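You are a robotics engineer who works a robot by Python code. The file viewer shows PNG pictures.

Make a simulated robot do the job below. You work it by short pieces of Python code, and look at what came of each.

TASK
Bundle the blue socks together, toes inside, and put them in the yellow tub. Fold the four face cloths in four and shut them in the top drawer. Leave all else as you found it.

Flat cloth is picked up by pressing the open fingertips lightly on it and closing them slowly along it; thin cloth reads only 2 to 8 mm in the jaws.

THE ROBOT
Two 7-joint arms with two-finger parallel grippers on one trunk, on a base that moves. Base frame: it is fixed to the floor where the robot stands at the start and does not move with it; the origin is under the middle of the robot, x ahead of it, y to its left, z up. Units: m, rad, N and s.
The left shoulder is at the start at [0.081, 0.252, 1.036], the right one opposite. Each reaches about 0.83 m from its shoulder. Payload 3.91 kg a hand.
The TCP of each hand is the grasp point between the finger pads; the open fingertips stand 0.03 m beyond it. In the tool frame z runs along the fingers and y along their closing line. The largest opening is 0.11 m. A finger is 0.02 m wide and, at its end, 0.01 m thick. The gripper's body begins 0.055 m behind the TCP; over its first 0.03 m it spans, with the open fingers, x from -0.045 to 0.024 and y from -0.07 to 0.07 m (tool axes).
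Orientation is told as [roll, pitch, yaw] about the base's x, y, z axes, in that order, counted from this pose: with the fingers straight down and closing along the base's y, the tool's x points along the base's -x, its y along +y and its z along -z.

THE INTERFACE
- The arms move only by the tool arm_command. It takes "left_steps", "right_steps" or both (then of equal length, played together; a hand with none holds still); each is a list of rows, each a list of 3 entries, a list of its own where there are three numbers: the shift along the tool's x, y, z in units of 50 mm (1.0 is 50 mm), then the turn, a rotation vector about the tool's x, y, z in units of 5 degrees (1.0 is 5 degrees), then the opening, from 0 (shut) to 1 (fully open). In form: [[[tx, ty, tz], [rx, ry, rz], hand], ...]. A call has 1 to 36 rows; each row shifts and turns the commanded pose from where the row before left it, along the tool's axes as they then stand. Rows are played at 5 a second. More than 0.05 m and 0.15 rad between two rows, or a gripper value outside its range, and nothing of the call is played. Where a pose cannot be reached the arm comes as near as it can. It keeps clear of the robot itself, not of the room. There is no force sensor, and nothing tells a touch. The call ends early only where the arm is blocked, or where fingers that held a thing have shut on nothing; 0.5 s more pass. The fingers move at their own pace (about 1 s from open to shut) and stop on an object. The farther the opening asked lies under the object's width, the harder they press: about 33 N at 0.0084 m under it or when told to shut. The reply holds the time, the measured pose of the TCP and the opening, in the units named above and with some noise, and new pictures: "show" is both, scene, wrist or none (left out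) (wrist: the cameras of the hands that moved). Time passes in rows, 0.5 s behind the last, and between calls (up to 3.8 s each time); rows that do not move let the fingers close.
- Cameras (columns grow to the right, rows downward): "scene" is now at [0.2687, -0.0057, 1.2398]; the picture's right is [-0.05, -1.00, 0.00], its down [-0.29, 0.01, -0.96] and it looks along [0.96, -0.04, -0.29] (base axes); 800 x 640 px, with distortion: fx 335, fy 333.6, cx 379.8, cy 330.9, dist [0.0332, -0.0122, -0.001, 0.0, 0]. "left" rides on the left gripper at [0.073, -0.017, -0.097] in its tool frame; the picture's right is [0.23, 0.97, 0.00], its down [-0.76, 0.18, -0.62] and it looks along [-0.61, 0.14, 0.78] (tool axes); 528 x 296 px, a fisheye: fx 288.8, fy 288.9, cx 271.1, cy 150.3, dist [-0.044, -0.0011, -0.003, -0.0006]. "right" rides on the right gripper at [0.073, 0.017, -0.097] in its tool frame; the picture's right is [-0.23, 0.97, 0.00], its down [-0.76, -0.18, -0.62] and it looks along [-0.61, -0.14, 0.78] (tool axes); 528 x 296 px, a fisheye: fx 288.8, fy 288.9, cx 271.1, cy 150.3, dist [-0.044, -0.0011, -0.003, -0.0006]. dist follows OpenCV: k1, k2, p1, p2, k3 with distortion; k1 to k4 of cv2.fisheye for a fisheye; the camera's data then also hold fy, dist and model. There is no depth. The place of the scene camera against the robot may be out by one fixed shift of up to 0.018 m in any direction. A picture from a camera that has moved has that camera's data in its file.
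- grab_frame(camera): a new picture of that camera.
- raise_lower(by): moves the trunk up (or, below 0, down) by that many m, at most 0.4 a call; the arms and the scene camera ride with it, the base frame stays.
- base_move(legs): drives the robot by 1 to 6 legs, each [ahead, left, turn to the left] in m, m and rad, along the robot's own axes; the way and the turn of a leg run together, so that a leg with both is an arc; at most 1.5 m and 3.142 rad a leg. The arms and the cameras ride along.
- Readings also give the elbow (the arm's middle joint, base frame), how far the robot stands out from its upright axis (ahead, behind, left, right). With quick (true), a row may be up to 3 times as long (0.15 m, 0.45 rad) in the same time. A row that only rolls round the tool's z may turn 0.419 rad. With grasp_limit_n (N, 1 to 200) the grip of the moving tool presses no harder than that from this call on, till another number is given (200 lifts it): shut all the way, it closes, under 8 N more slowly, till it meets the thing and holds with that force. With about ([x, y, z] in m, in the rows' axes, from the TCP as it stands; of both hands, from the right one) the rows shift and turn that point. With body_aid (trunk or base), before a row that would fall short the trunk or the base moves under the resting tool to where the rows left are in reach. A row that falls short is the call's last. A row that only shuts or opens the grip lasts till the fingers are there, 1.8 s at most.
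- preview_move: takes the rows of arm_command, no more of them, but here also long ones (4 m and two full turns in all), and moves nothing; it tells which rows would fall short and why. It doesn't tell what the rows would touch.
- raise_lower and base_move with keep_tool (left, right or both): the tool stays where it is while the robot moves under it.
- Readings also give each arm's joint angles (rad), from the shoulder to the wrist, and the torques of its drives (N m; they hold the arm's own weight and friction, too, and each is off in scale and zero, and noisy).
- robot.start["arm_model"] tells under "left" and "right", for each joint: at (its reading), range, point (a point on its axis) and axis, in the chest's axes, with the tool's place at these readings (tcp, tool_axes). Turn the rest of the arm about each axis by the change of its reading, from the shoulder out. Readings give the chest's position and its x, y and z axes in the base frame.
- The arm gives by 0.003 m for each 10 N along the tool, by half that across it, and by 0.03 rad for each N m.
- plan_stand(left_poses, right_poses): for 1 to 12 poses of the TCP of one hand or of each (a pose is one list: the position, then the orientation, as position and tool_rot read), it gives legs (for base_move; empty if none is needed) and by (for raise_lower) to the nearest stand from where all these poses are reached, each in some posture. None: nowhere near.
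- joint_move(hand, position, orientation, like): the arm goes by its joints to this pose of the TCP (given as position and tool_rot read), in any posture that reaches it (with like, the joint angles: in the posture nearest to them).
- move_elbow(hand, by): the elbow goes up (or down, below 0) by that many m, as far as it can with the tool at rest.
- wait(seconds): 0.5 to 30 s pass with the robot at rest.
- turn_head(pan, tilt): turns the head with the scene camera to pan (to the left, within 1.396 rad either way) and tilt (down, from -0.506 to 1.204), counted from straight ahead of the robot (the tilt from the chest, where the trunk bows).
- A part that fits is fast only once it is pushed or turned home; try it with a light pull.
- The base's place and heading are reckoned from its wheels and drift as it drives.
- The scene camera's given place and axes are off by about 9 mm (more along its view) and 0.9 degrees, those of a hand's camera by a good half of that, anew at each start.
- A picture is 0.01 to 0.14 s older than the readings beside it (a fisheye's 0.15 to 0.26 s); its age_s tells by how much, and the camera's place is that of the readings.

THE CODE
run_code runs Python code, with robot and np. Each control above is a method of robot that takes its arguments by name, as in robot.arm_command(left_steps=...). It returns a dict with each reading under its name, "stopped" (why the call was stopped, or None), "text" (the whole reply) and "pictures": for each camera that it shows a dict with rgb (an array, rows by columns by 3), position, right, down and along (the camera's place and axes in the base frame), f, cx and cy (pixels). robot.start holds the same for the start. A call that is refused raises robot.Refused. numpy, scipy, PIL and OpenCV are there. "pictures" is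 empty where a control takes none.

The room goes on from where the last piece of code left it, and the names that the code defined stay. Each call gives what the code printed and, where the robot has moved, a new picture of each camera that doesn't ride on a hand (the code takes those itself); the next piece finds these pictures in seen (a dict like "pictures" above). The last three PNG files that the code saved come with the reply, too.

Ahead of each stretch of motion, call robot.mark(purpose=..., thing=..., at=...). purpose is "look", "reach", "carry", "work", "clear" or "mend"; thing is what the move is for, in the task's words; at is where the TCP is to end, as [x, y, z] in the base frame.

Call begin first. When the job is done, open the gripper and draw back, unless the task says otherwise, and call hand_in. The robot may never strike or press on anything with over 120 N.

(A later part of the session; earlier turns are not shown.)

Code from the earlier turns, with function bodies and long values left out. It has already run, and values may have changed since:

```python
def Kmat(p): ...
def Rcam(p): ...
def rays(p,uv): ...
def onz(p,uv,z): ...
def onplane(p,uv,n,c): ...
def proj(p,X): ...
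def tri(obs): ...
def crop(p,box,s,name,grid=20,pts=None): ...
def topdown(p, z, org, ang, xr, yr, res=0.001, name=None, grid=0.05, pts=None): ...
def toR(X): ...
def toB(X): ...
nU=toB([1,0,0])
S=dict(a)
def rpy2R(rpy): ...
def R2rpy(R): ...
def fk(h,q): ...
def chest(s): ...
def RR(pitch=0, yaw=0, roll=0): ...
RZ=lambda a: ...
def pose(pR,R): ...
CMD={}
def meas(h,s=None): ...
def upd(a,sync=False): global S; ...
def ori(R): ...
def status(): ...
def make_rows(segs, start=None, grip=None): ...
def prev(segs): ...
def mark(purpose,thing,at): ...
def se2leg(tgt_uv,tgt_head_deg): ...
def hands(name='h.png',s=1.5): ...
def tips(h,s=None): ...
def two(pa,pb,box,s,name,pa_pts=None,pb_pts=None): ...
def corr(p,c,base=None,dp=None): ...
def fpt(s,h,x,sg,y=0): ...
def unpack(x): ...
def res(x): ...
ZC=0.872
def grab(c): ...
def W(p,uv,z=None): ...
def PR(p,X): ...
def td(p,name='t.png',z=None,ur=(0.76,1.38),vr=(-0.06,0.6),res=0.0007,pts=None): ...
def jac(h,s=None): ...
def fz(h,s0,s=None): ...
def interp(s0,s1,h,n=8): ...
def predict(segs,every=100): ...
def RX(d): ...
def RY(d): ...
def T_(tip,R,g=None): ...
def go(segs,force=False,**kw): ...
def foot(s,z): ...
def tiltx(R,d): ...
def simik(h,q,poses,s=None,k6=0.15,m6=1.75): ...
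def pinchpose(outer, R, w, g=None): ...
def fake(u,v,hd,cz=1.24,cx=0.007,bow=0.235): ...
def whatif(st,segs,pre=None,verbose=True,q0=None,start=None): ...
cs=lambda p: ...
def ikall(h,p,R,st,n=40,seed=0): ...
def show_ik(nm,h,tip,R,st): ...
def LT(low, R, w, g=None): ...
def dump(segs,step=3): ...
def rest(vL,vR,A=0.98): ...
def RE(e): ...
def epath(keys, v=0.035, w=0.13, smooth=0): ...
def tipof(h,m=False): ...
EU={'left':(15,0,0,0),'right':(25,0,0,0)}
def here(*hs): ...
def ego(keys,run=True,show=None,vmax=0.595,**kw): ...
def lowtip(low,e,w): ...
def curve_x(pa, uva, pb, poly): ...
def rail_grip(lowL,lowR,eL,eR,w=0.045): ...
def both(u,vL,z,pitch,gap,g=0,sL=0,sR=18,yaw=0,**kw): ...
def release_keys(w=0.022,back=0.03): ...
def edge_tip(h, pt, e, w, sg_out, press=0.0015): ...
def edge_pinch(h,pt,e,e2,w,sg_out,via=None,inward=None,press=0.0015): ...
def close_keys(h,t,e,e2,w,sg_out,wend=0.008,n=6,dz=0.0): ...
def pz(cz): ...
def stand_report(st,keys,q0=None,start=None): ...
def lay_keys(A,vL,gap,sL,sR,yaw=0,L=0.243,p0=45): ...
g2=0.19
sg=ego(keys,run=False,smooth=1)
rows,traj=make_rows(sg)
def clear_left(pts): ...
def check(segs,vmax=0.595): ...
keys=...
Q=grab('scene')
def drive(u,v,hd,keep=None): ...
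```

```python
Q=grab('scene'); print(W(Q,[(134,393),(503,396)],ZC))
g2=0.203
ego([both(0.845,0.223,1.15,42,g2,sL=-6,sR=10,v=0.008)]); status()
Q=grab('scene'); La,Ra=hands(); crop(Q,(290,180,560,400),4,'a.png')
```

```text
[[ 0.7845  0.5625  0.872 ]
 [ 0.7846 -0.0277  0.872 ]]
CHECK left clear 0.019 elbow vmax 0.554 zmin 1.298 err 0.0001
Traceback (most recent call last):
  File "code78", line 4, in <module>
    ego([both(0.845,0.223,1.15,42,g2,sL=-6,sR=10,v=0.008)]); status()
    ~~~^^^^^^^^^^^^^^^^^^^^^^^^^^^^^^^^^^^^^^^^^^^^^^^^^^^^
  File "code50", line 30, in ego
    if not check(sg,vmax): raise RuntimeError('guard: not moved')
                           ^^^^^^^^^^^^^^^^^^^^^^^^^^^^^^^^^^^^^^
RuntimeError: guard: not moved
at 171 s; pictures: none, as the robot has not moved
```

```python
def lay1(A,vL,gap,sL,sR,L,p0=42):
    return [both(A-0.01,vL,ZC+L+0.022,p0,gap,sL=sL,sR=sR,v=0.012),both(A+0.004,vL,ZC+L-0.002,p0,gap,sL=sL,sR=sR,v=0.015),both(A+0.107,vL,ZC+L-0.112,36,gap,sL=sL,sR=sR,v=0.018)]
for vL,sL in((0.223,-6),(0.218,-2)):
    keys=lay1(0.85,vL,g2,sL,10,0.243)+[both(0.905,vL,0.955,38,g2,sL=sL,sR=10),both(0.86,vL,0.89,38,g2,sL=sL,sR=10)]
    sg=ego(keys,run=False,smooth=1); rows,traj=make_rows(sg); o=simik('left',S['left_joint angles'],traj['left'][1:])
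    print([round(float(clear_left(x[1])),3) for x in o]); predict(sg)
```

```text
[0.02, 0.02, 0.02, 0.02, 0.02, 0.02, 0.021, 0.021, 0.022, 0.024, 0.026, 0.028, 0.029, 0.029, 0.029, 0.028, 0.026, 0.026, 0.025, 0.025]
left 20 rows; elbow end [0.7132 0.5429 1.1459] vmax 0.555 zmin 1.146 wrist [0.7253 0.2461 1.0624] q [ 1.55  0.44 -1.84  1.99  0.5  -1.31  0.19] err 0.0000
right 20 rows; elbow end [ 0.6728 -0.2902  1.1963] vmax -0.277 zmin 1.196 wrist [ 0.7266 -0.0182  1.0607] q [ 1.72  0.77 -2.06  2.14  0.43 -1.02  0.22] err 0.0000
[0.024, 0.027, 0.029, 0.03, 0.03, 0.03, 0.03, 0.03, 0.031, 0.031, 0.032, 0.032, 0.033, 0.034, 0.034, 0.034, 0.033, 0.033, 0.033, 0.033, 0.033]
left 21 rows; elbow end [0.7232 0.5208 1.1537] vmax 0.546 zmin 1.154 wrist [0.7246 0.2257 1.0632] q [ 1.58  0.37 -1.87  1.96  0.54 -1.38  0.24] err 0.0000
right 21 rows; elbow end [ 0.6692 -0.2945  1.1964] vmax -0.281 zmin 1.196 wrist [ 0.7266 -0.0232  1.0607] q [ 1.72  0.78 -2.06  2.14  0.43 -1.01  0.21] err 0.0000
at 171 s; pictures: none, as the robot has not moved
```

```python
mark('work','fold the orange face cloth',[0.84,0.22,0.91])
ego(lay1(0.85,0.22,g2,-2,10,0.243),smooth=1,vmax=0.6); status()
La,Ra=hands(); Q=grab('scene'); td(Q,ur=(0.76,1.1),vr=(-0.08,0.35),res=0.0005)
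```

```text
t 174.2 base [0.3882 0.172 ] head 0.3 chest [0.3948 0.172  1.239 ] bow 0.24 out [0.58, 0.28, 0.41, 0.53] trunk [-0.487, 0.027]
left [0.9384 0.2205 1.0281] fing [ 0.59 -0.03 -0.81] close [ 0.81 -0.    0.59] w 0.0025 elb [0.7334 0.5186 1.222 ] q [ 1.78  0.37 -1.69  1.73  0.9  -1.31 -0.1 ] cmd-meas [ 0.001   0.0005 -0.0008]
right [0.9394 0.0117 1.0274] fing [ 0.58  0.17 -0.8 ] close [-0.81  0.   -0.59] w 0.0027 elb [ 0.6827 -0.2773  1.2692] q [ 1.98  0.72 -1.96  1.9   0.98 -0.91 -0.17] cmd-meas [ 0.0003  0.0001 -0.0005]
at 174 s; pictures: scene, h.png, t.png
```

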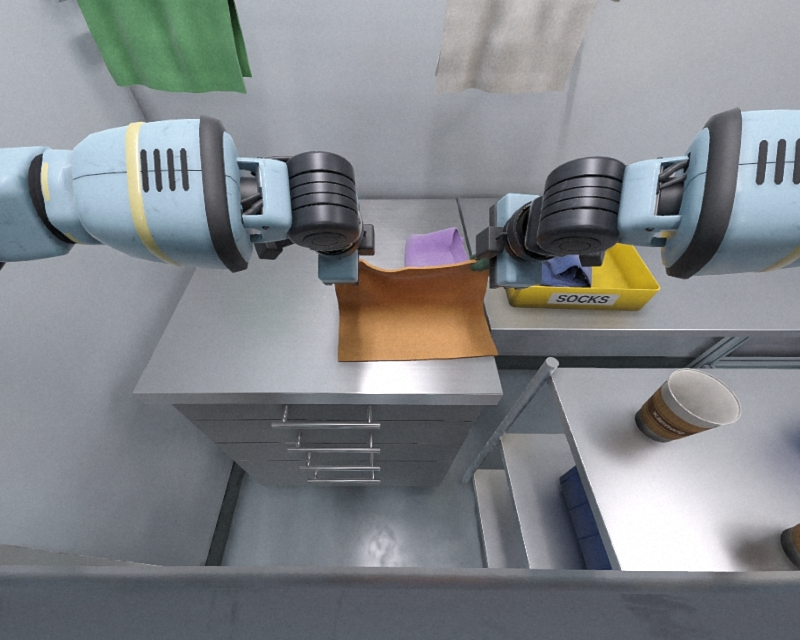

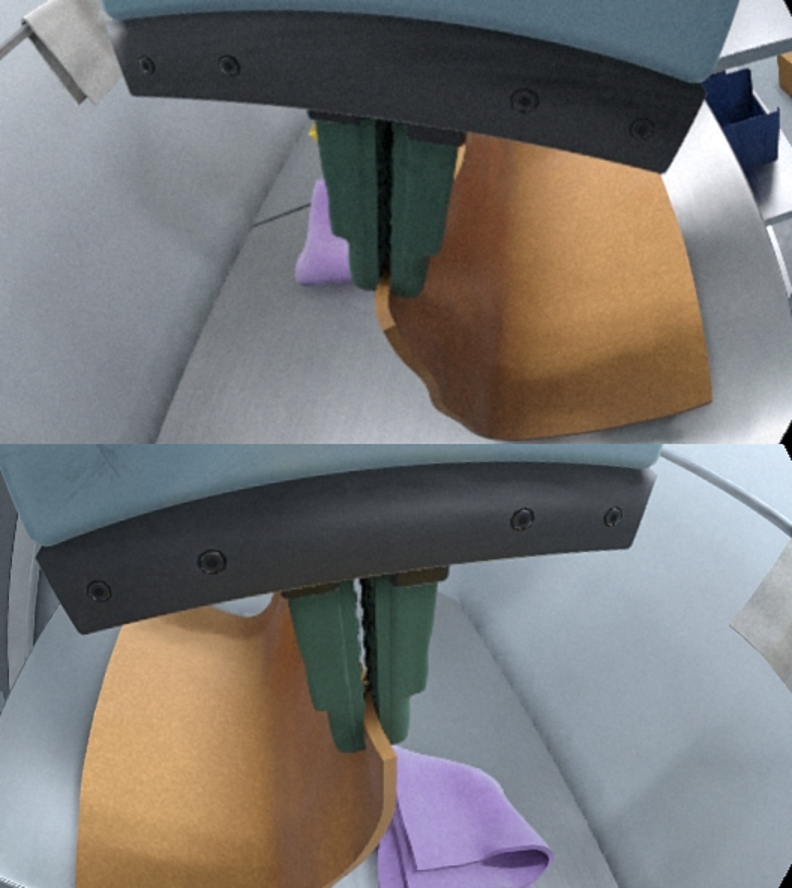

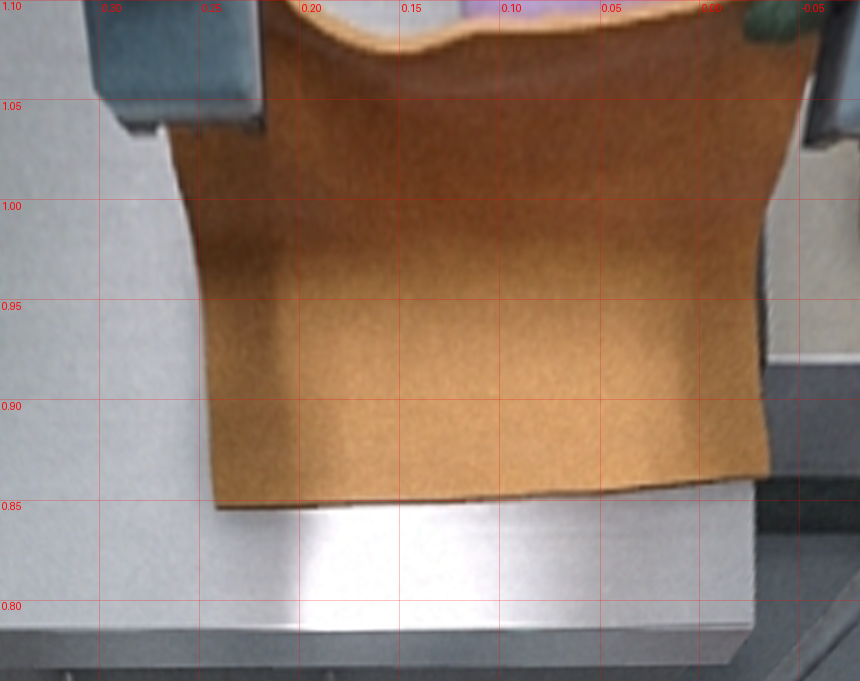

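```python
def two_k(pl,pr,p,sL,sR,**kw): return dict(left=(pl,(p,0,-90,sL),0),right=(pr,(p,0,90,sR),0),**kw)
keys=[two_k([0.908,0.22,0.952],[0.916,0.006,0.952],38,-2,10,v=0.016),two_k([0.862,0.22,0.89],[0.874,0.004,0.89],38,-2,10,v=0.014)]
ego(keys,smooth=1,vmax=0.6); status()
La,Ra=hands(); Q=grab('scene'); td(Q,ur=(0.76,1.1),vr=(-0.08,0.35),res=0.0005,z=ZC+0.007)
```

```text
t 176.9 base [0.3881 0.1719] head 0.3 chest [0.3939 0.1721 1.2398] bow 0.24 out [0.49, 0.28, 0.42, 0.55] trunk [-0.487, 0.027]
left [0.8424 0.2214 0.9147] fing [ 0.61 -0.03 -0.79] close [ 0.79 -0.    0.62] w 0.0025 elb [0.72   0.5233 1.1529] q [ 1.57  0.38 -1.86  1.96  0.54 -1.38  0.22] cmd-meas [ 0.0012 -0.0003 -0.0011]
right [ 0.8543 -0.0008  0.9134] fing [ 0.61  0.17 -0.78] close [-0.79 -0.   -0.62] w 0.0027 elb [ 0.663  -0.3002  1.197 ] q [ 1.71  0.81 -2.05  2.1   0.45 -0.96  0.16] cmd-meas [ 0.0015 -0.0004 -0.0001]
at 177 s; pictures: scene, h.png, t.png
```

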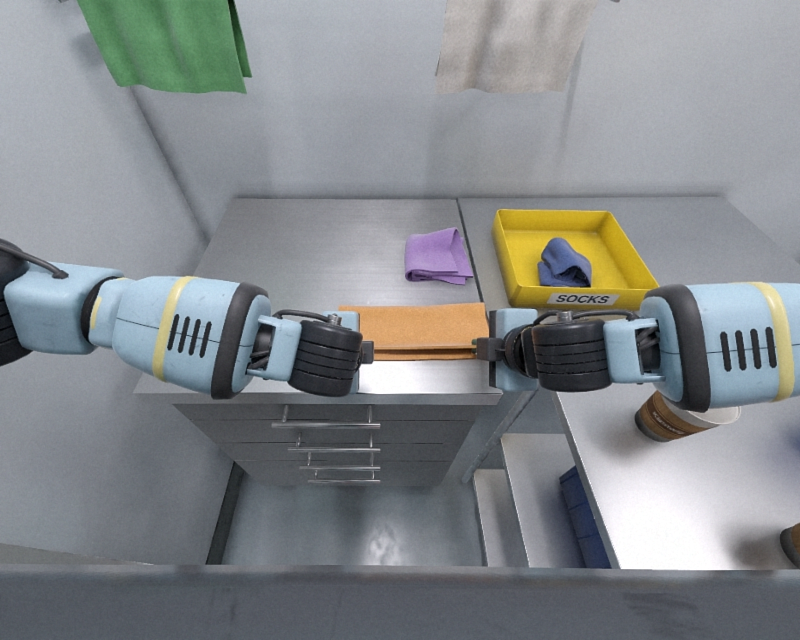

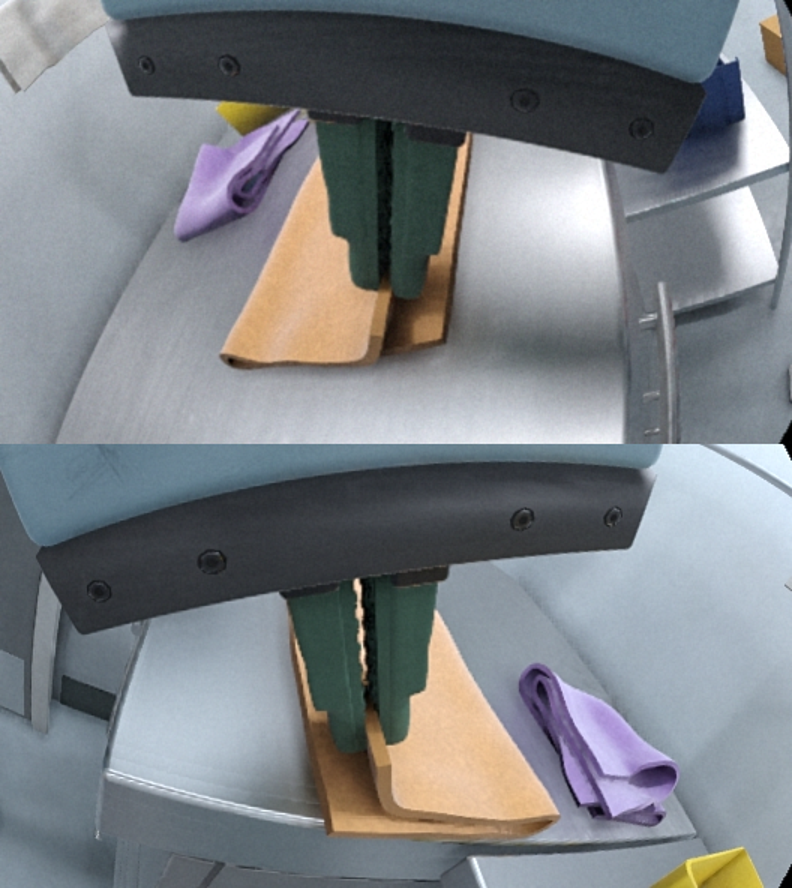

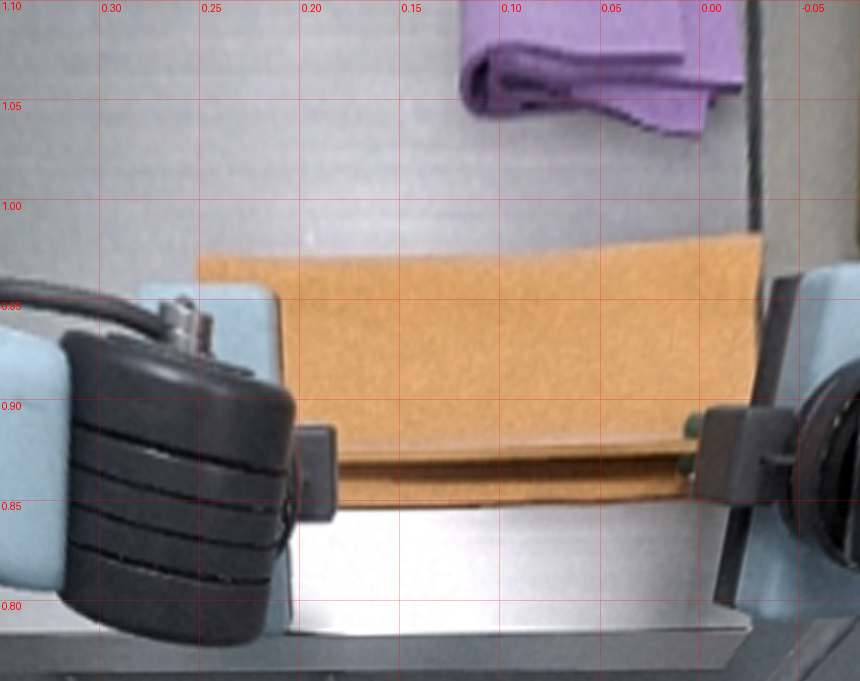

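```python
k0=two_k([0.858,0.22,0.888],[0.867,0.004,0.888],38,-2,10,v=0.008)
_c=dict(CMD)
for h in('left','right'): CMD[h]=T_(k0[h][0],RE(k0[h][1]))[:2]
rk=release_keys(); CMD.update(_c)
for k in rk:
    for h in('left','right'): k[h]=(k[h][0],k0[h][1],k[h][2])
keys=[k0]+rk+[dict(left=([1.0,0.27,1.02],(50,0,-90,0),0.3),right=([0.89,0.01,0.98],(25,0,45,5),0.3)),dict(left=([1.185,0.40,1.09],(68,0,-90,0),0.4),right=([0.92,0.02,1.03],(15,0,0,0),0.33))]
sg=ego(keys,run=False); rows,traj=make_rows(sg); o=simik('left',S['left_joint angles'],traj['left'][1:])
print([round(float(clear_left(x[1])),3) for x in o]); predict(sg)
mark('clear','orange face cloth',[1.16,0.40,1.1])
ego(keys,vmax=0.6); status()
La,Ra=hands(); Q=grab('scene'); td(Q,ur=(0.76,1.1),vr=(-0.08,0.35),res=0.0005,z=ZC+0.008)
```

```text
[0.032, 0.032, 0.032, 0.032, 0.032, 0.032, 0.031, 0.03, 0.029, 0.026, 0.024, 0.023, 0.022, 0.022, 0.017, 0.013, 0.01, 0.009, 0.011, 0.014, 0.02]
left 21 rows; elbow end [0.7193 0.5551 1.2246] vmax 0.570 zmin 1.151 wrist [0.981  0.4001 1.1724] q [ 1.79  0.49 -1.75  1.13  0.48 -0.64 -0.22] err 0.0000
right 21 rows; elbow end [ 0.7048 -0.2447  1.2543] vmax -0.245 zmin 1.195 wrist [0.863  0.02   1.2425] q [ 1.88  0.61 -1.65  1.74  1.39 -1.42  1.15] err 0.0000
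CHECK left clear 0.009 elbow vmax 0.570 zmin 1.151 err 0.0000
Traceback (most recent call last):
  File "code82", line 12, in <module>
    ego(keys,vmax=0.6); status()
    ~~~^^^^^^^^^^^^^^^
  File "code50", line 30, in ego
    if not check(sg,vmax): raise RuntimeError('guard: not moved')
                           ^^^^^^^^^^^^^^^^^^^^^^^^^^^^^^^^^^^^^^
RuntimeError: guard: not moved
at 177 s; pictures: none, as the robot has not moved
```

```python
keys=[k0]+rk+[dict(left=([1.09,0.26,1.01],(52,0,-90,0),0.3),right=([0.89,0.01,0.98],(25,0,45,5),0.3)),dict(left=([1.215,0.375,1.07],(68,0,-90,0),0.4),right=([0.92,0.02,1.03],(15,0,0,0),0.33))]
sg=ego(keys,run=False); rows,traj=make_rows(sg); o=simik('left',S['left_joint angles'],traj['left'][1:])
print([round(float(clear_left(x[1])),3) for x in o]); predict(sg)
mark('clear','orange face cloth',[1.19,0.375,1.08])
ego(keys,vmax=0.6); status()
La,Ra=hands(); Q=grab('scene'); td(Q,ur=(0.76,1.1),vr=(-0.08,0.35),res=0.0005,z=ZC+0.008)
```

```text
[0.032, 0.032, 0.032, 0.032, 0.032, 0.032, 0.031, 0.031, 0.03, 0.03, 0.031, 0.032, 0.034, 0.036, 0.039, 0.037, 0.036, 0.036, 0.035, 0.036, 0.037, 0.038]
left 22 rows; elbow end [0.7358 0.5027 1.209 ] vmax 0.533 zmin 1.151 wrist [1.011  0.3751 1.1524] q [ 1.74  0.32 -1.75  0.86  0.51 -0.54 -0.27] err 0.0000
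right 22 rows; elbow end [ 0.7048 -0.2447  1.2543] vmax -0.245 zmin 1.195 wrist [0.863  0.02   1.2425] q [ 1.88  0.61 -1.65  1.74  1.39 -1.42  1.15] err 0.0000
t 181.9 base [0.3881 0.1719] head 0.3 chest [0.3947 0.1726 1.2389] bow 0.24 out [0.84, 0.28, 0.4, 0.49] trunk [-0.487, 0.027]
left [1.1865 0.3745 1.0816] fing [ 0.93 -0.   -0.37] close [ 0.37 -0.    0.93] w 0.0445 elb [0.7362 0.5056 1.2069] q [ 1.74  0.33 -1.74  0.88  0.5  -0.55 -0.28] cmd-meas [ 0.0007  0.0005 -0.0004]
right [0.9113 0.0203 1.0597] fing [ 0.26 -0.   -0.97] close [ 0.  1. -0.] w 0.0355 elb [ 0.7052 -0.2449  1.2532] q [ 1.88  0.61 -1.64  1.74  1.38 -1.43  1.16] cmd-meas [ 0.0009 -0.0003 -0.0007]
at 182 s; pictures: scene, h.png, t.png
```

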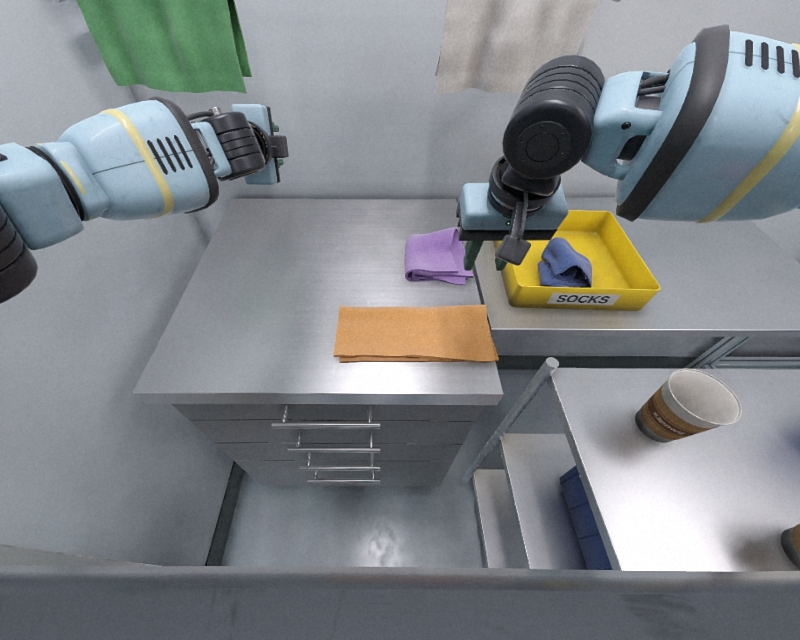

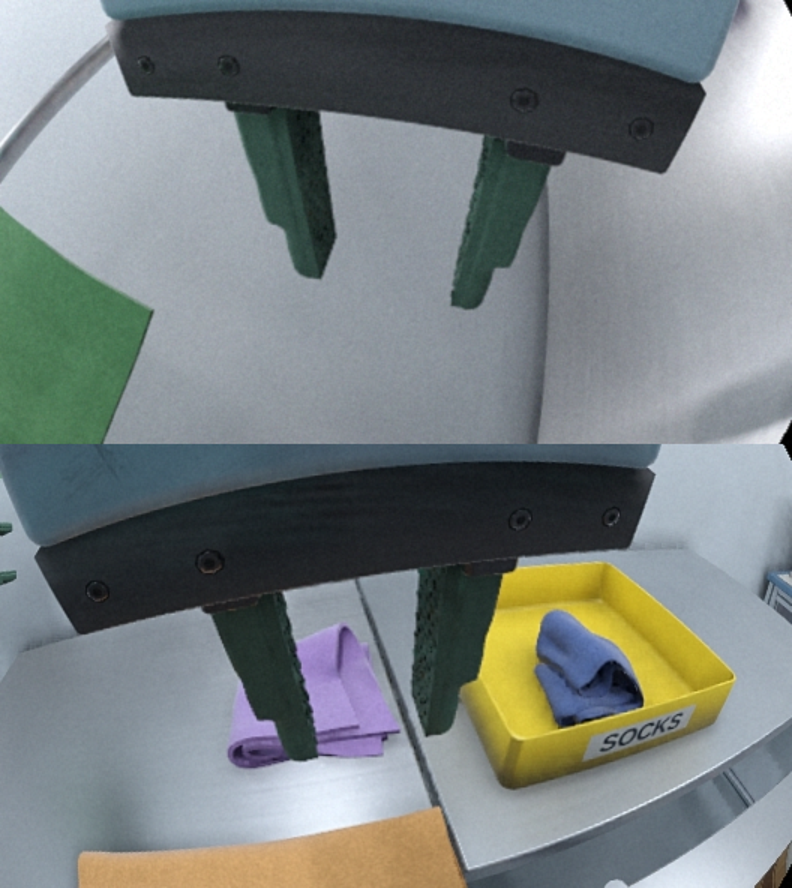

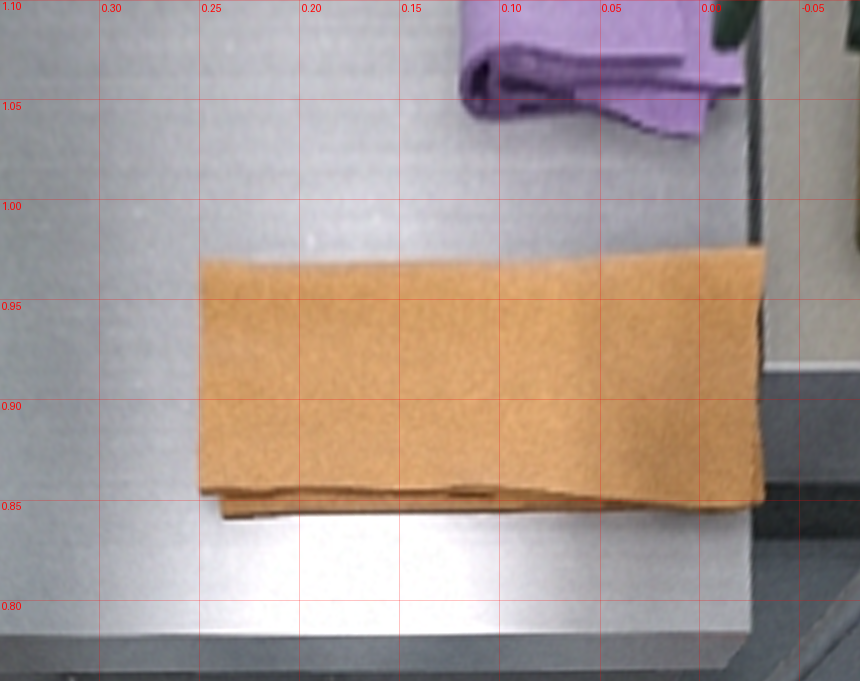

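```python
e1=(14,0,0,-13); e2=(14,0,0,-21); w=0.038
mark('reach','orange face cloth',[0.903,0.24,0.905])
t,s0=edge_pinch('right',np.array([0.91,0.2535]),e1,None,w,1); print(t)
La0,Ra0=hands('a.png')
ego(close_keys('right',t,e1,e2,w,1,dz=0.0)); print(S['right_gripper_width'],round(fz('right',s0),1),tipof('right',1))
mark('work','fold the orange face cloth',[0.903,-0.01,0.93])
ego([dict(right=([0.91,0.198,0.928],(14,0,0,-8),0),v=0.012)]); status()
La,Ra=hands()
```

```text
touch N 6.4 [-0.0009 -0.0017  0.0032]
[0.909  0.235  0.8784]
0.0043 1.4 [0.9078 0.2193 0.8822]
t 189.5 base [0.3881 0.1719] head 0.3 chest [0.3943 0.1722 1.2394] bow 0.24 out [0.84, 0.28, 0.4, 0.31] trunk [-0.487, 0.027]
left [1.1863 0.375  1.0822] fing [ 0.93  0.   -0.37] close [ 0.37 -0.    0.93] w 0.0445 elb [0.7351 0.5055 1.2081] q [ 1.74  0.33 -1.74  0.87  0.5  -0.56 -0.28] cmd-meas [ 0.0009  0.     -0.001 ]
right [0.9028 0.2016 0.9574] fing [ 0.24 -0.14 -0.96] close [ 0.04  0.99 -0.14] w 0.004 elb [ 0.7464 -0.0515  1.2039] q [ 1.73  0.01 -1.77  1.29  1.28 -1.44  1.36] cmd-meas [-0.      0.0006 -0.0006]
at 189 s; pictures: scene, a.png, h.png
```

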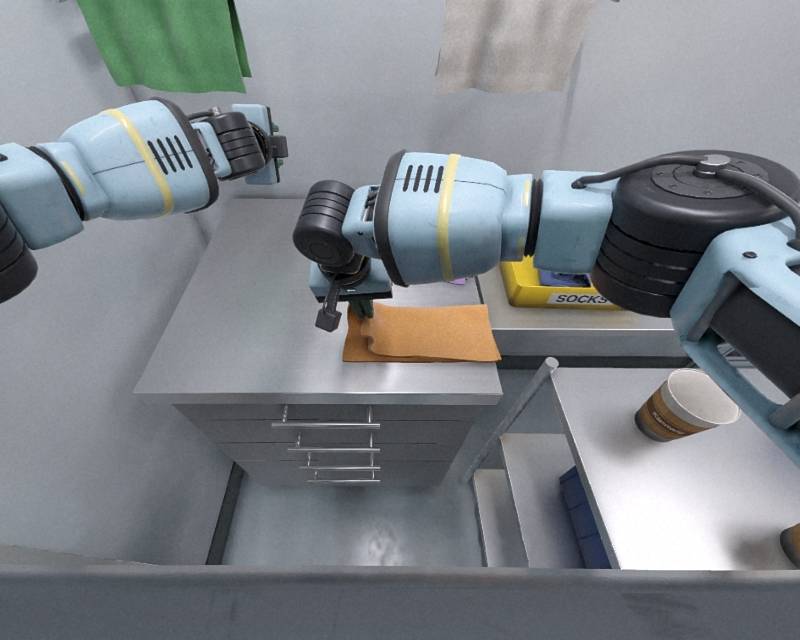

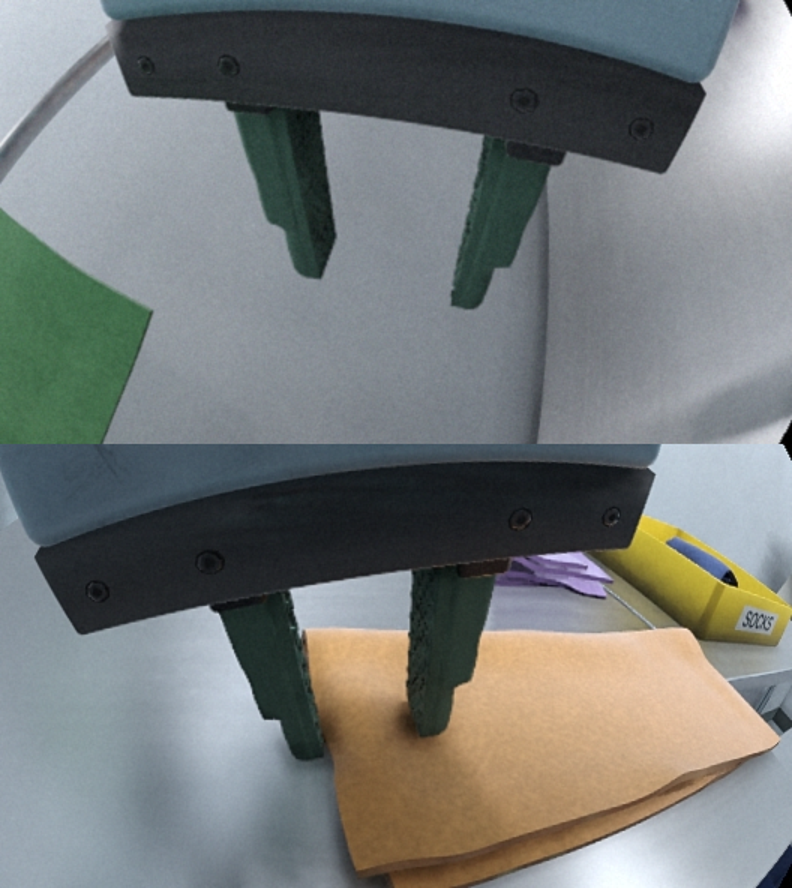

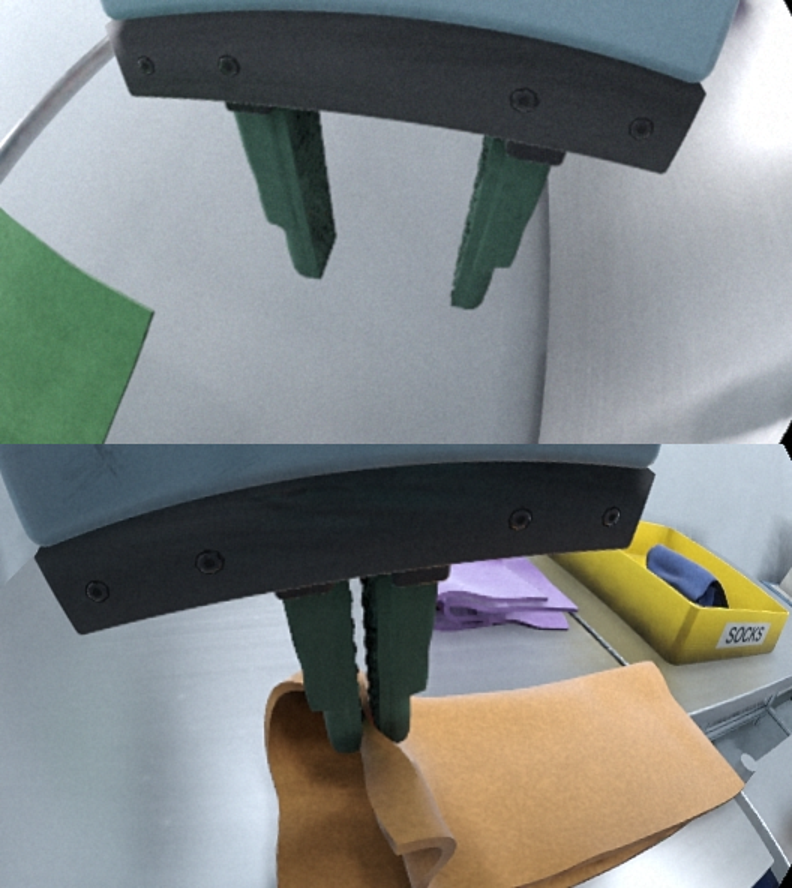

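```python
Q=grab('scene'); td(Q,ur=(0.8,1.02),vr=(0.1,0.3),res=0.0003,z=ZC+0.004)
print(W(Ra,[(527-277/1.5,295-(v-444)/1.5) for v in(800,840,880)],0.876))
crop(Ra,(200,0,400,160),5,'a.png')
```

```text
[[0.9204 0.2322 0.876 ]
 [0.8997 0.2345 0.876 ]
 [0.8809 0.2368 0.876 ]]
at 189 s; pictures: t.png, a.png
```

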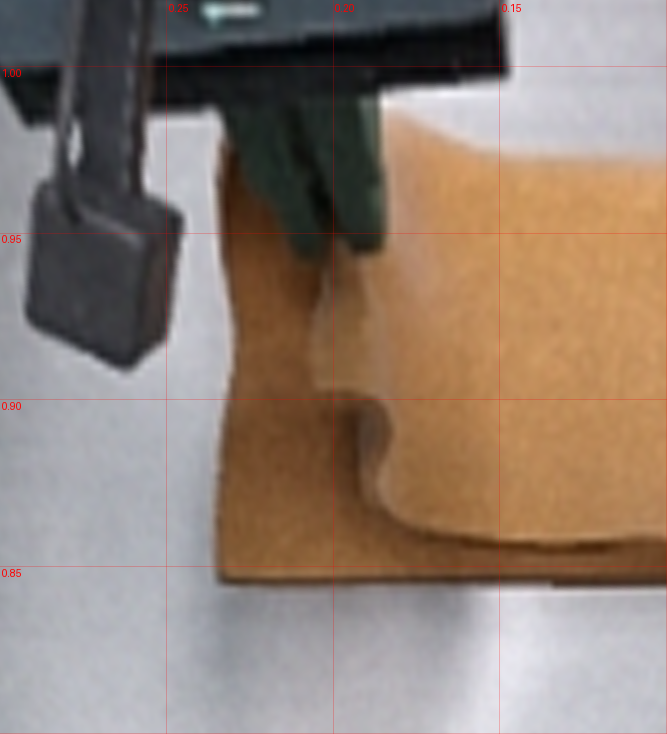

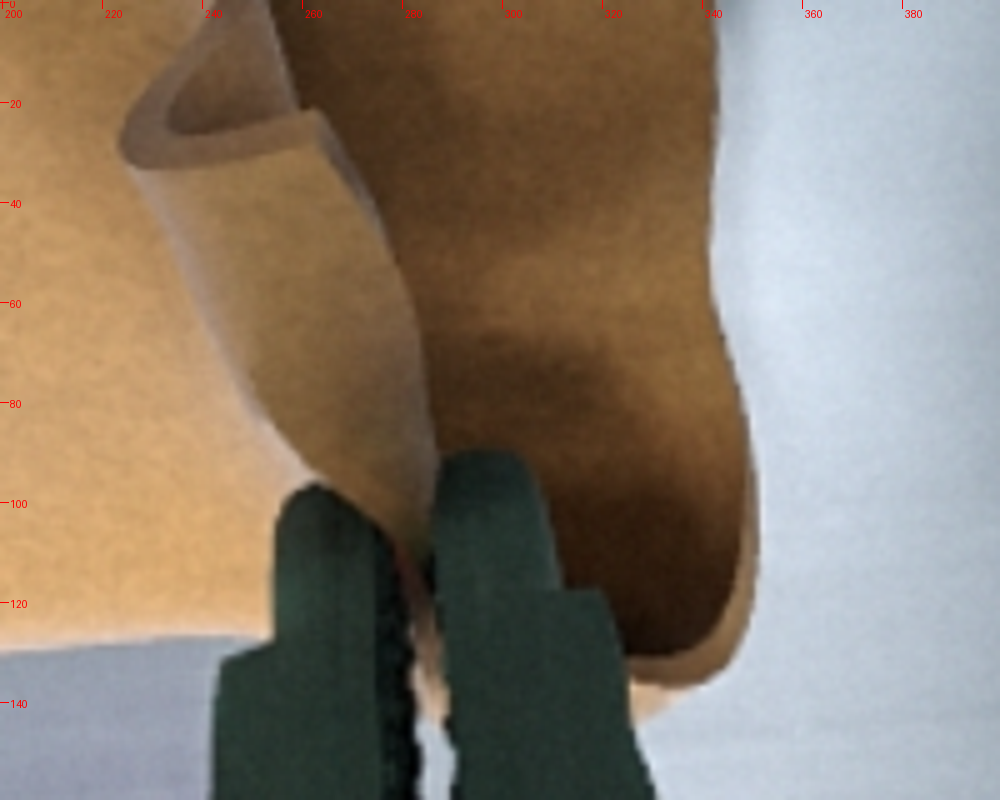

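```python
def on_outer(h,pt,zs,e,w,sg_out,press=0.002,g=None):
    R=RE(e); y=R[:,1]*sg_out; low=min((R[:,0]*a+y*b)[2] for a in(-0.009,0.009) for b in(0,0.006))
    return {h:(np.r_[pt[:2],zs-press-low]-y*w/2,e,w/0.11 if g is None else g)}
pt=np.array([0.908,0.221]); zs=0.872+0.0045+0.0008
mark('mend','orange face cloth',[0.9,0.21,0.91])
ea=(12,0,0,-19); eb=(12,0,0,-7); w=0.033
ego([dict(on_outer('right',pt,zs+0.008,ea,0.004,1,g=0),v=0.012)]); s0=dict(S)
ego([dict(on_outer('right',pt,zs,ea,0.004,1,press=0.001,g=0),v=0.005),dict(on_outer('right',pt,zs,ea,w,1,press=0.001),n=4),dict(on_outer('right',pt,zs,eb,w,1,press=0.002),n=3)])
print(round(fz('right',s0),1),meas('right')[0]-CMD['right'][0],tipof('right',1))
La,Ra=hands(); crop(Ra,(180,0,400,160),5,'a.png')
```

```text
1.6 [-0.0009 -0.0003  0.0018] [0.9068 0.2042 0.8817]
at 193 s; pictures: scene, h.png, a.png
```

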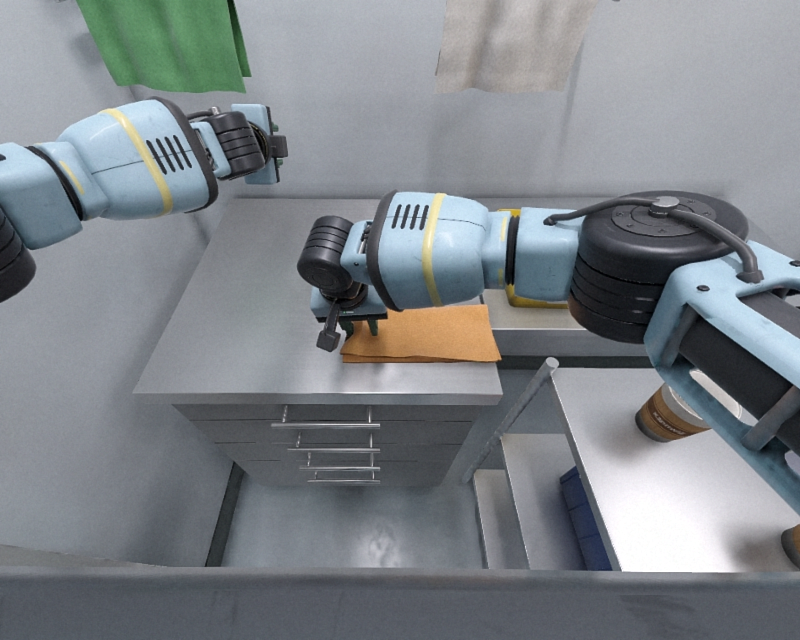

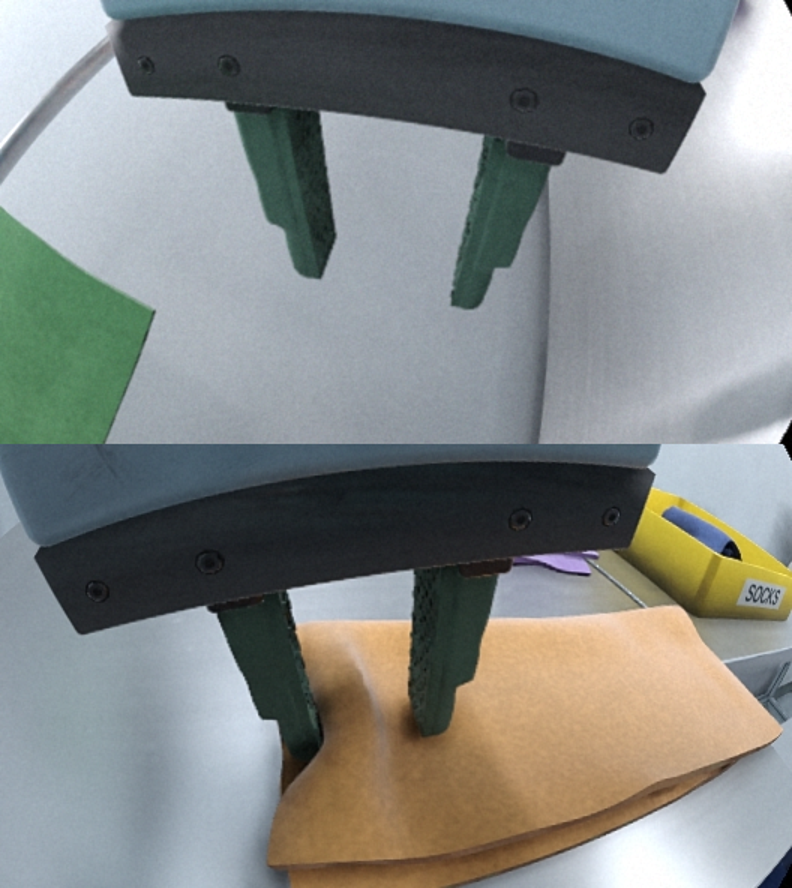

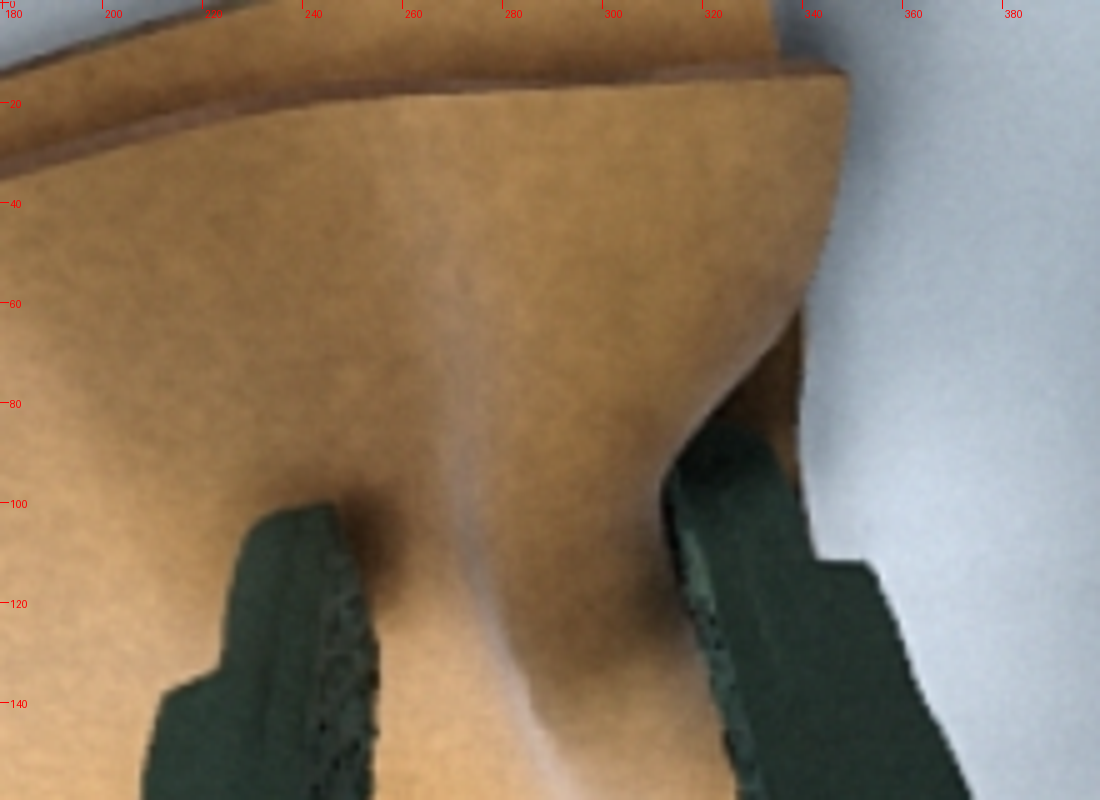

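```python
def close_outer(h,pt,inw,zs,pitch,yaw,w,sg_out,dh,tmax,press=0.0035,n=7,wend=0.009,roll=0):
    # outer finger slides along 'inw' on surface zs; lean grows so the inner finger stays dh higher
    keys=[]; pt=np.array(pt,float); inw=np.array(inw,float)
    for i in range(0,n+1):
        wi=w*(1-i/n); we=max(wi,wend); th=min(tmax,np.degrees(np.arcsin(min(0.99,dh/(we+0.006)))))
        if i==0: th0=th
        e=(pitch,yaw,roll,-sg_out*th); d=w*np.cos(np.radians(th0))-we*np.cos(np.radians(th))
        keys.append(on_outer(h,pt+inw*d,zs,e,we,sg_out,press,g=wi/0.11))
    return keys+[dict(keys[-1],n=3)]
ego(close_outer('right',pt,[0,-1],zs,12,0,w,1,0.005,20)); print(S['right_gripper_width'],round(fz('right',s0),1),tipof('right',1))
mark('work','fold the orange face cloth',[0.903,-0.01,0.93])
ego([dict(right=([0.908,0.175,0.925],(12,0,0,-8),0),v=0.012)]); status()
La,Ra=hands()
```

```text
0.0073 7.2 [0.9066 0.1937 0.882 ]
t 202.5 base [0.3881 0.1719] head 0.3 chest [0.3949 0.1724 1.2389] bow 0.24 out [0.84, 0.28, 0.4, 0.32] trunk [-0.487, 0.027]
left [1.1862 0.3751 1.0824] fing [ 0.93  0.   -0.37] close [ 0.37 -0.    0.93] w 0.0445 elb [0.7361 0.5059 1.2082] q [ 1.74  0.33 -1.74  0.88  0.5  -0.56 -0.28] cmd-meas [ 0.0009 -0.0001 -0.0012]
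right [0.9009 0.1785 0.9541] fing [ 0.2  -0.14 -0.97] close [ 0.03  0.99 -0.14] w 0.0073 elb [ 0.7485 -0.0729  1.2031] q [ 1.74  0.07 -1.77  1.34  1.3  -1.44  1.34] cmd-meas [ 0.001   0.0006 -0.    ]
at 203 s; pictures: scene, h.png
```

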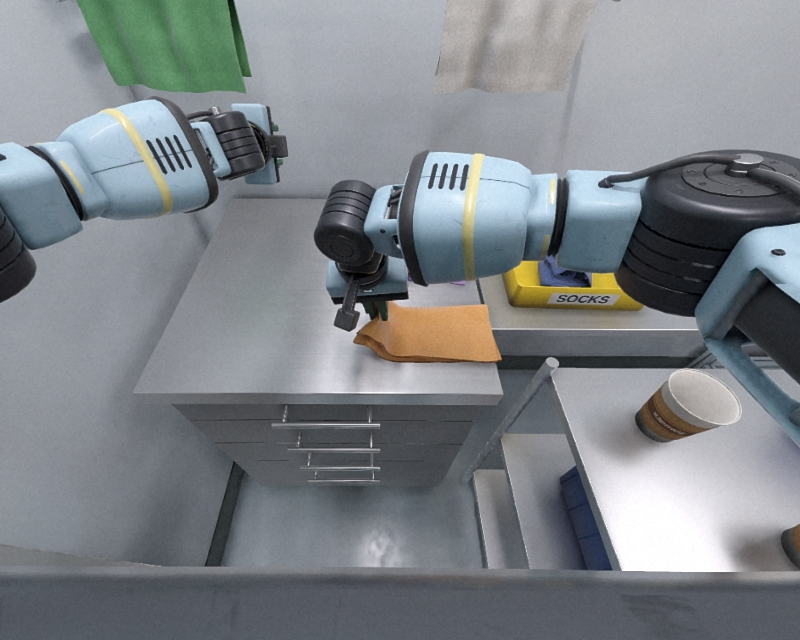

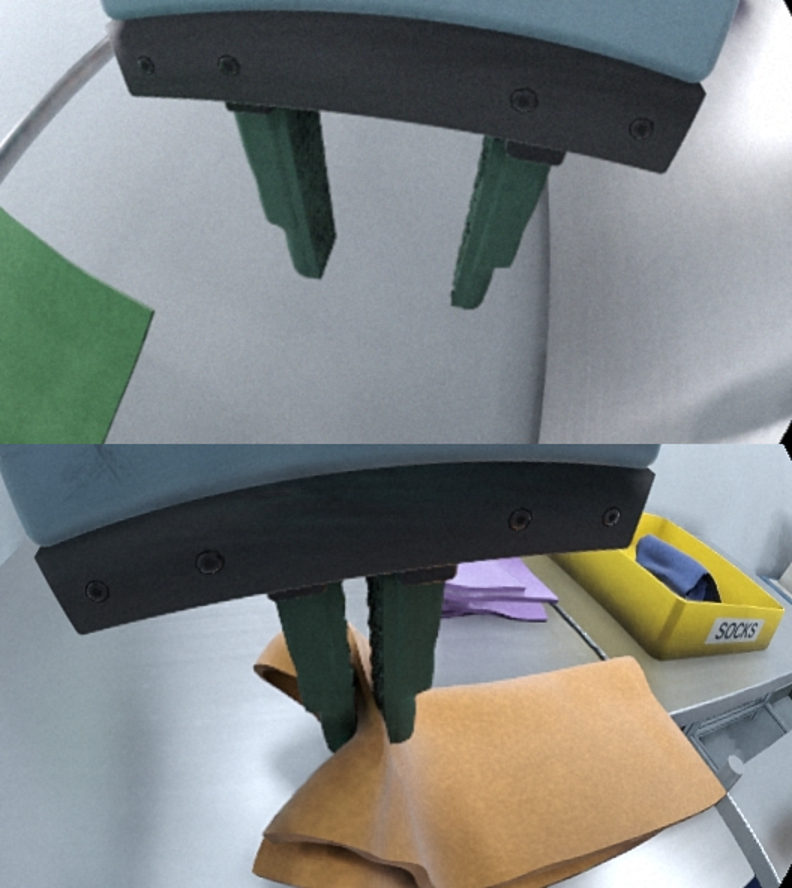

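```python
keys=[dict(right=([0.908,0.14,0.953],(12,0,0,6),0),v=0.016),dict(right=([0.908,0.095,0.96],(12,0,0,22),0),v=0.016),dict(right=([0.908,0.048,0.94],(12,0,0,40),0),v=0.016),dict(right=([0.907,0.01,0.907],(12,0,0,52),0),v=0.012)]
sg=ego(keys,run=False,smooth=1); predict(sg)
ego(keys,smooth=1); status()
La,Ra=hands(); Q=grab('scene'); td(Q,ur=(0.78,1.05),vr=(-0.1,0.2),res=0.0004,z=ZC+0.012)
```

```text
right 15 rows; elbow end [ 0.6192 -0.3142  1.1112] vmax -0.105 zmin 1.111 wrist [ 0.8788 -0.1634  1.0395] q [ 1.23  0.87 -1.29  1.5   2.09 -0.84  0.09] err 0.0001
t 206.4 base [0.3881 0.1719] head 0.3 chest [0.395  0.1723 1.2386] bow 0.24 out [0.84, 0.28, 0.4, 0.56] trunk [-0.487, 0.027]
left [1.1861 0.3748 1.0817] fing [ 0.93  0.   -0.37] close [ 0.37 -0.    0.93] w 0.0445 elb [0.7359 0.5055 1.2071] q [ 1.74  0.33 -1.74  0.88  0.5  -0.56 -0.28] cmd-meas [ 0.0011  0.0002 -0.0005]
right [ 0.9027 -0.0151  0.9248] fing [ 0.13  0.79 -0.6 ] close [-0.16  0.62  0.77] w 0.0063 elb [ 0.6177 -0.316   1.112 ] q [ 1.23  0.88 -1.3   1.51  2.09 -0.82  0.09] cmd-meas [0.0005 0.0015 0.0003]
at 206 s; pictures: scene, h.png, t.png
```

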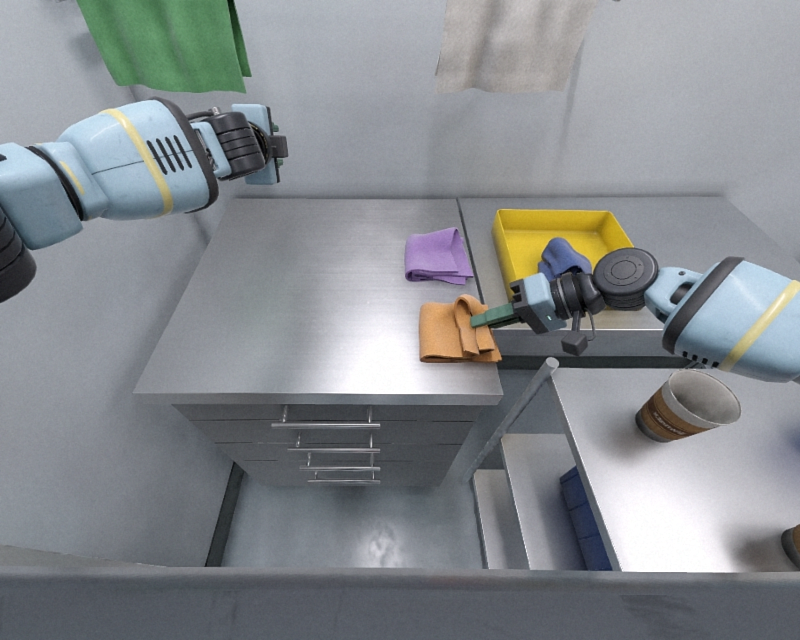

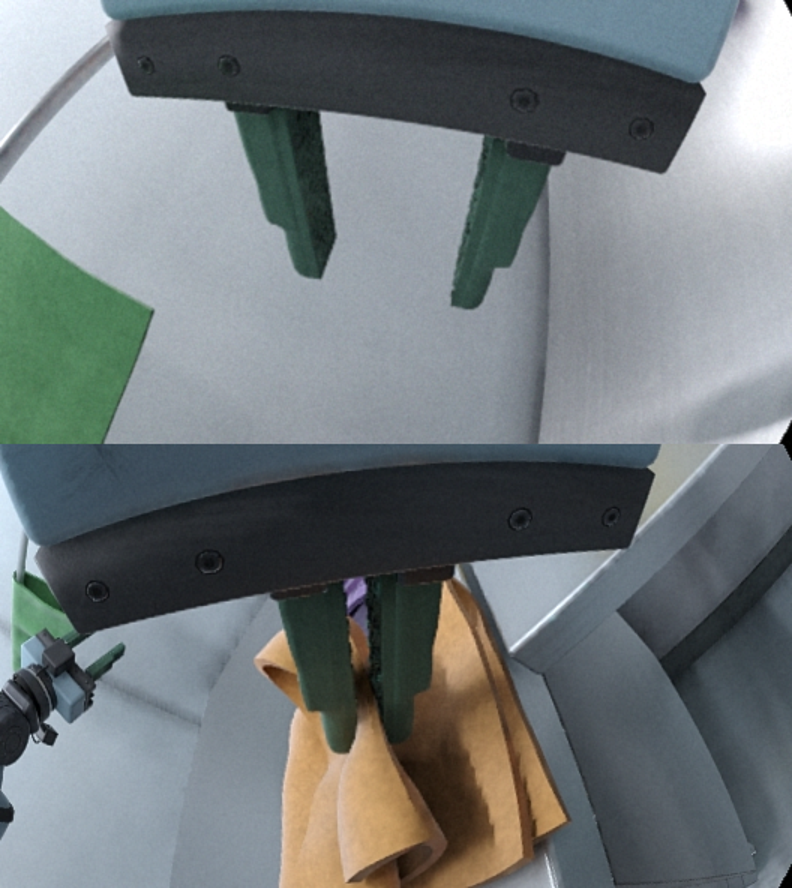

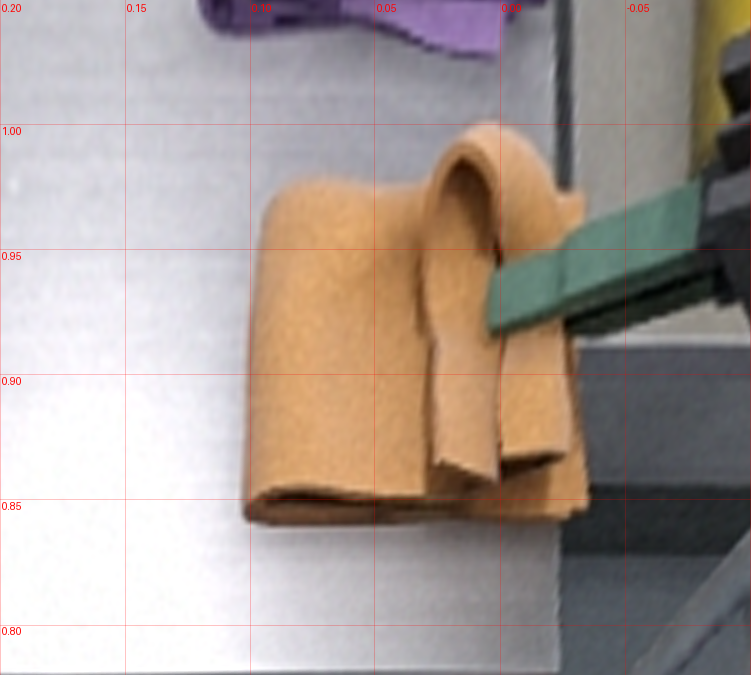

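```python
e=EU['right']; R=CMD['right'][1]; t=tipof('right')
mark('clear','orange face cloth',[0.9,-0.06,0.98])
t1=t+R[:,1]*0.017+[0,0.004,0]
ego([dict(right=(t1,e,0.36),n=4),dict(right=(t1+[0,-0.045,0.022],e,0.36),v=0.012)]); status()
La,Ra=hands(); Q=grab('scene'); td(Q,ur=(0.78,1.05),vr=(-0.1,0.2),res=0.0004,z=ZC+0.015)
```

```text
t 209.1 base [0.3881 0.1719] head 0.3 chest [0.395  0.1724 1.2386] bow 0.24 out [0.84, 0.28, 0.4, 0.58] trunk [-0.487, 0.027]
left [1.1862 0.3751 1.0822] fing [ 0.93  0.   -0.37] close [ 0.37 -0.    0.93] w 0.0445 elb [0.7359 0.5055 1.2071] q [ 1.74  0.33 -1.74  0.88  0.5  -0.56 -0.28] cmd-meas [ 0.0009 -0.0001 -0.001 ]
right [ 0.8992 -0.0448  0.9607] fing [ 0.13  0.79 -0.6 ] close [-0.17  0.62  0.77] w 0.0395 elb [ 0.605  -0.3343  1.1288] q [ 1.26  0.96 -1.25  1.55  2.12 -0.91  0.1 ] cmd-meas [ 0.0012  0.0006 -0.0005]
at 209 s; pictures: scene, h.png, t.png
```

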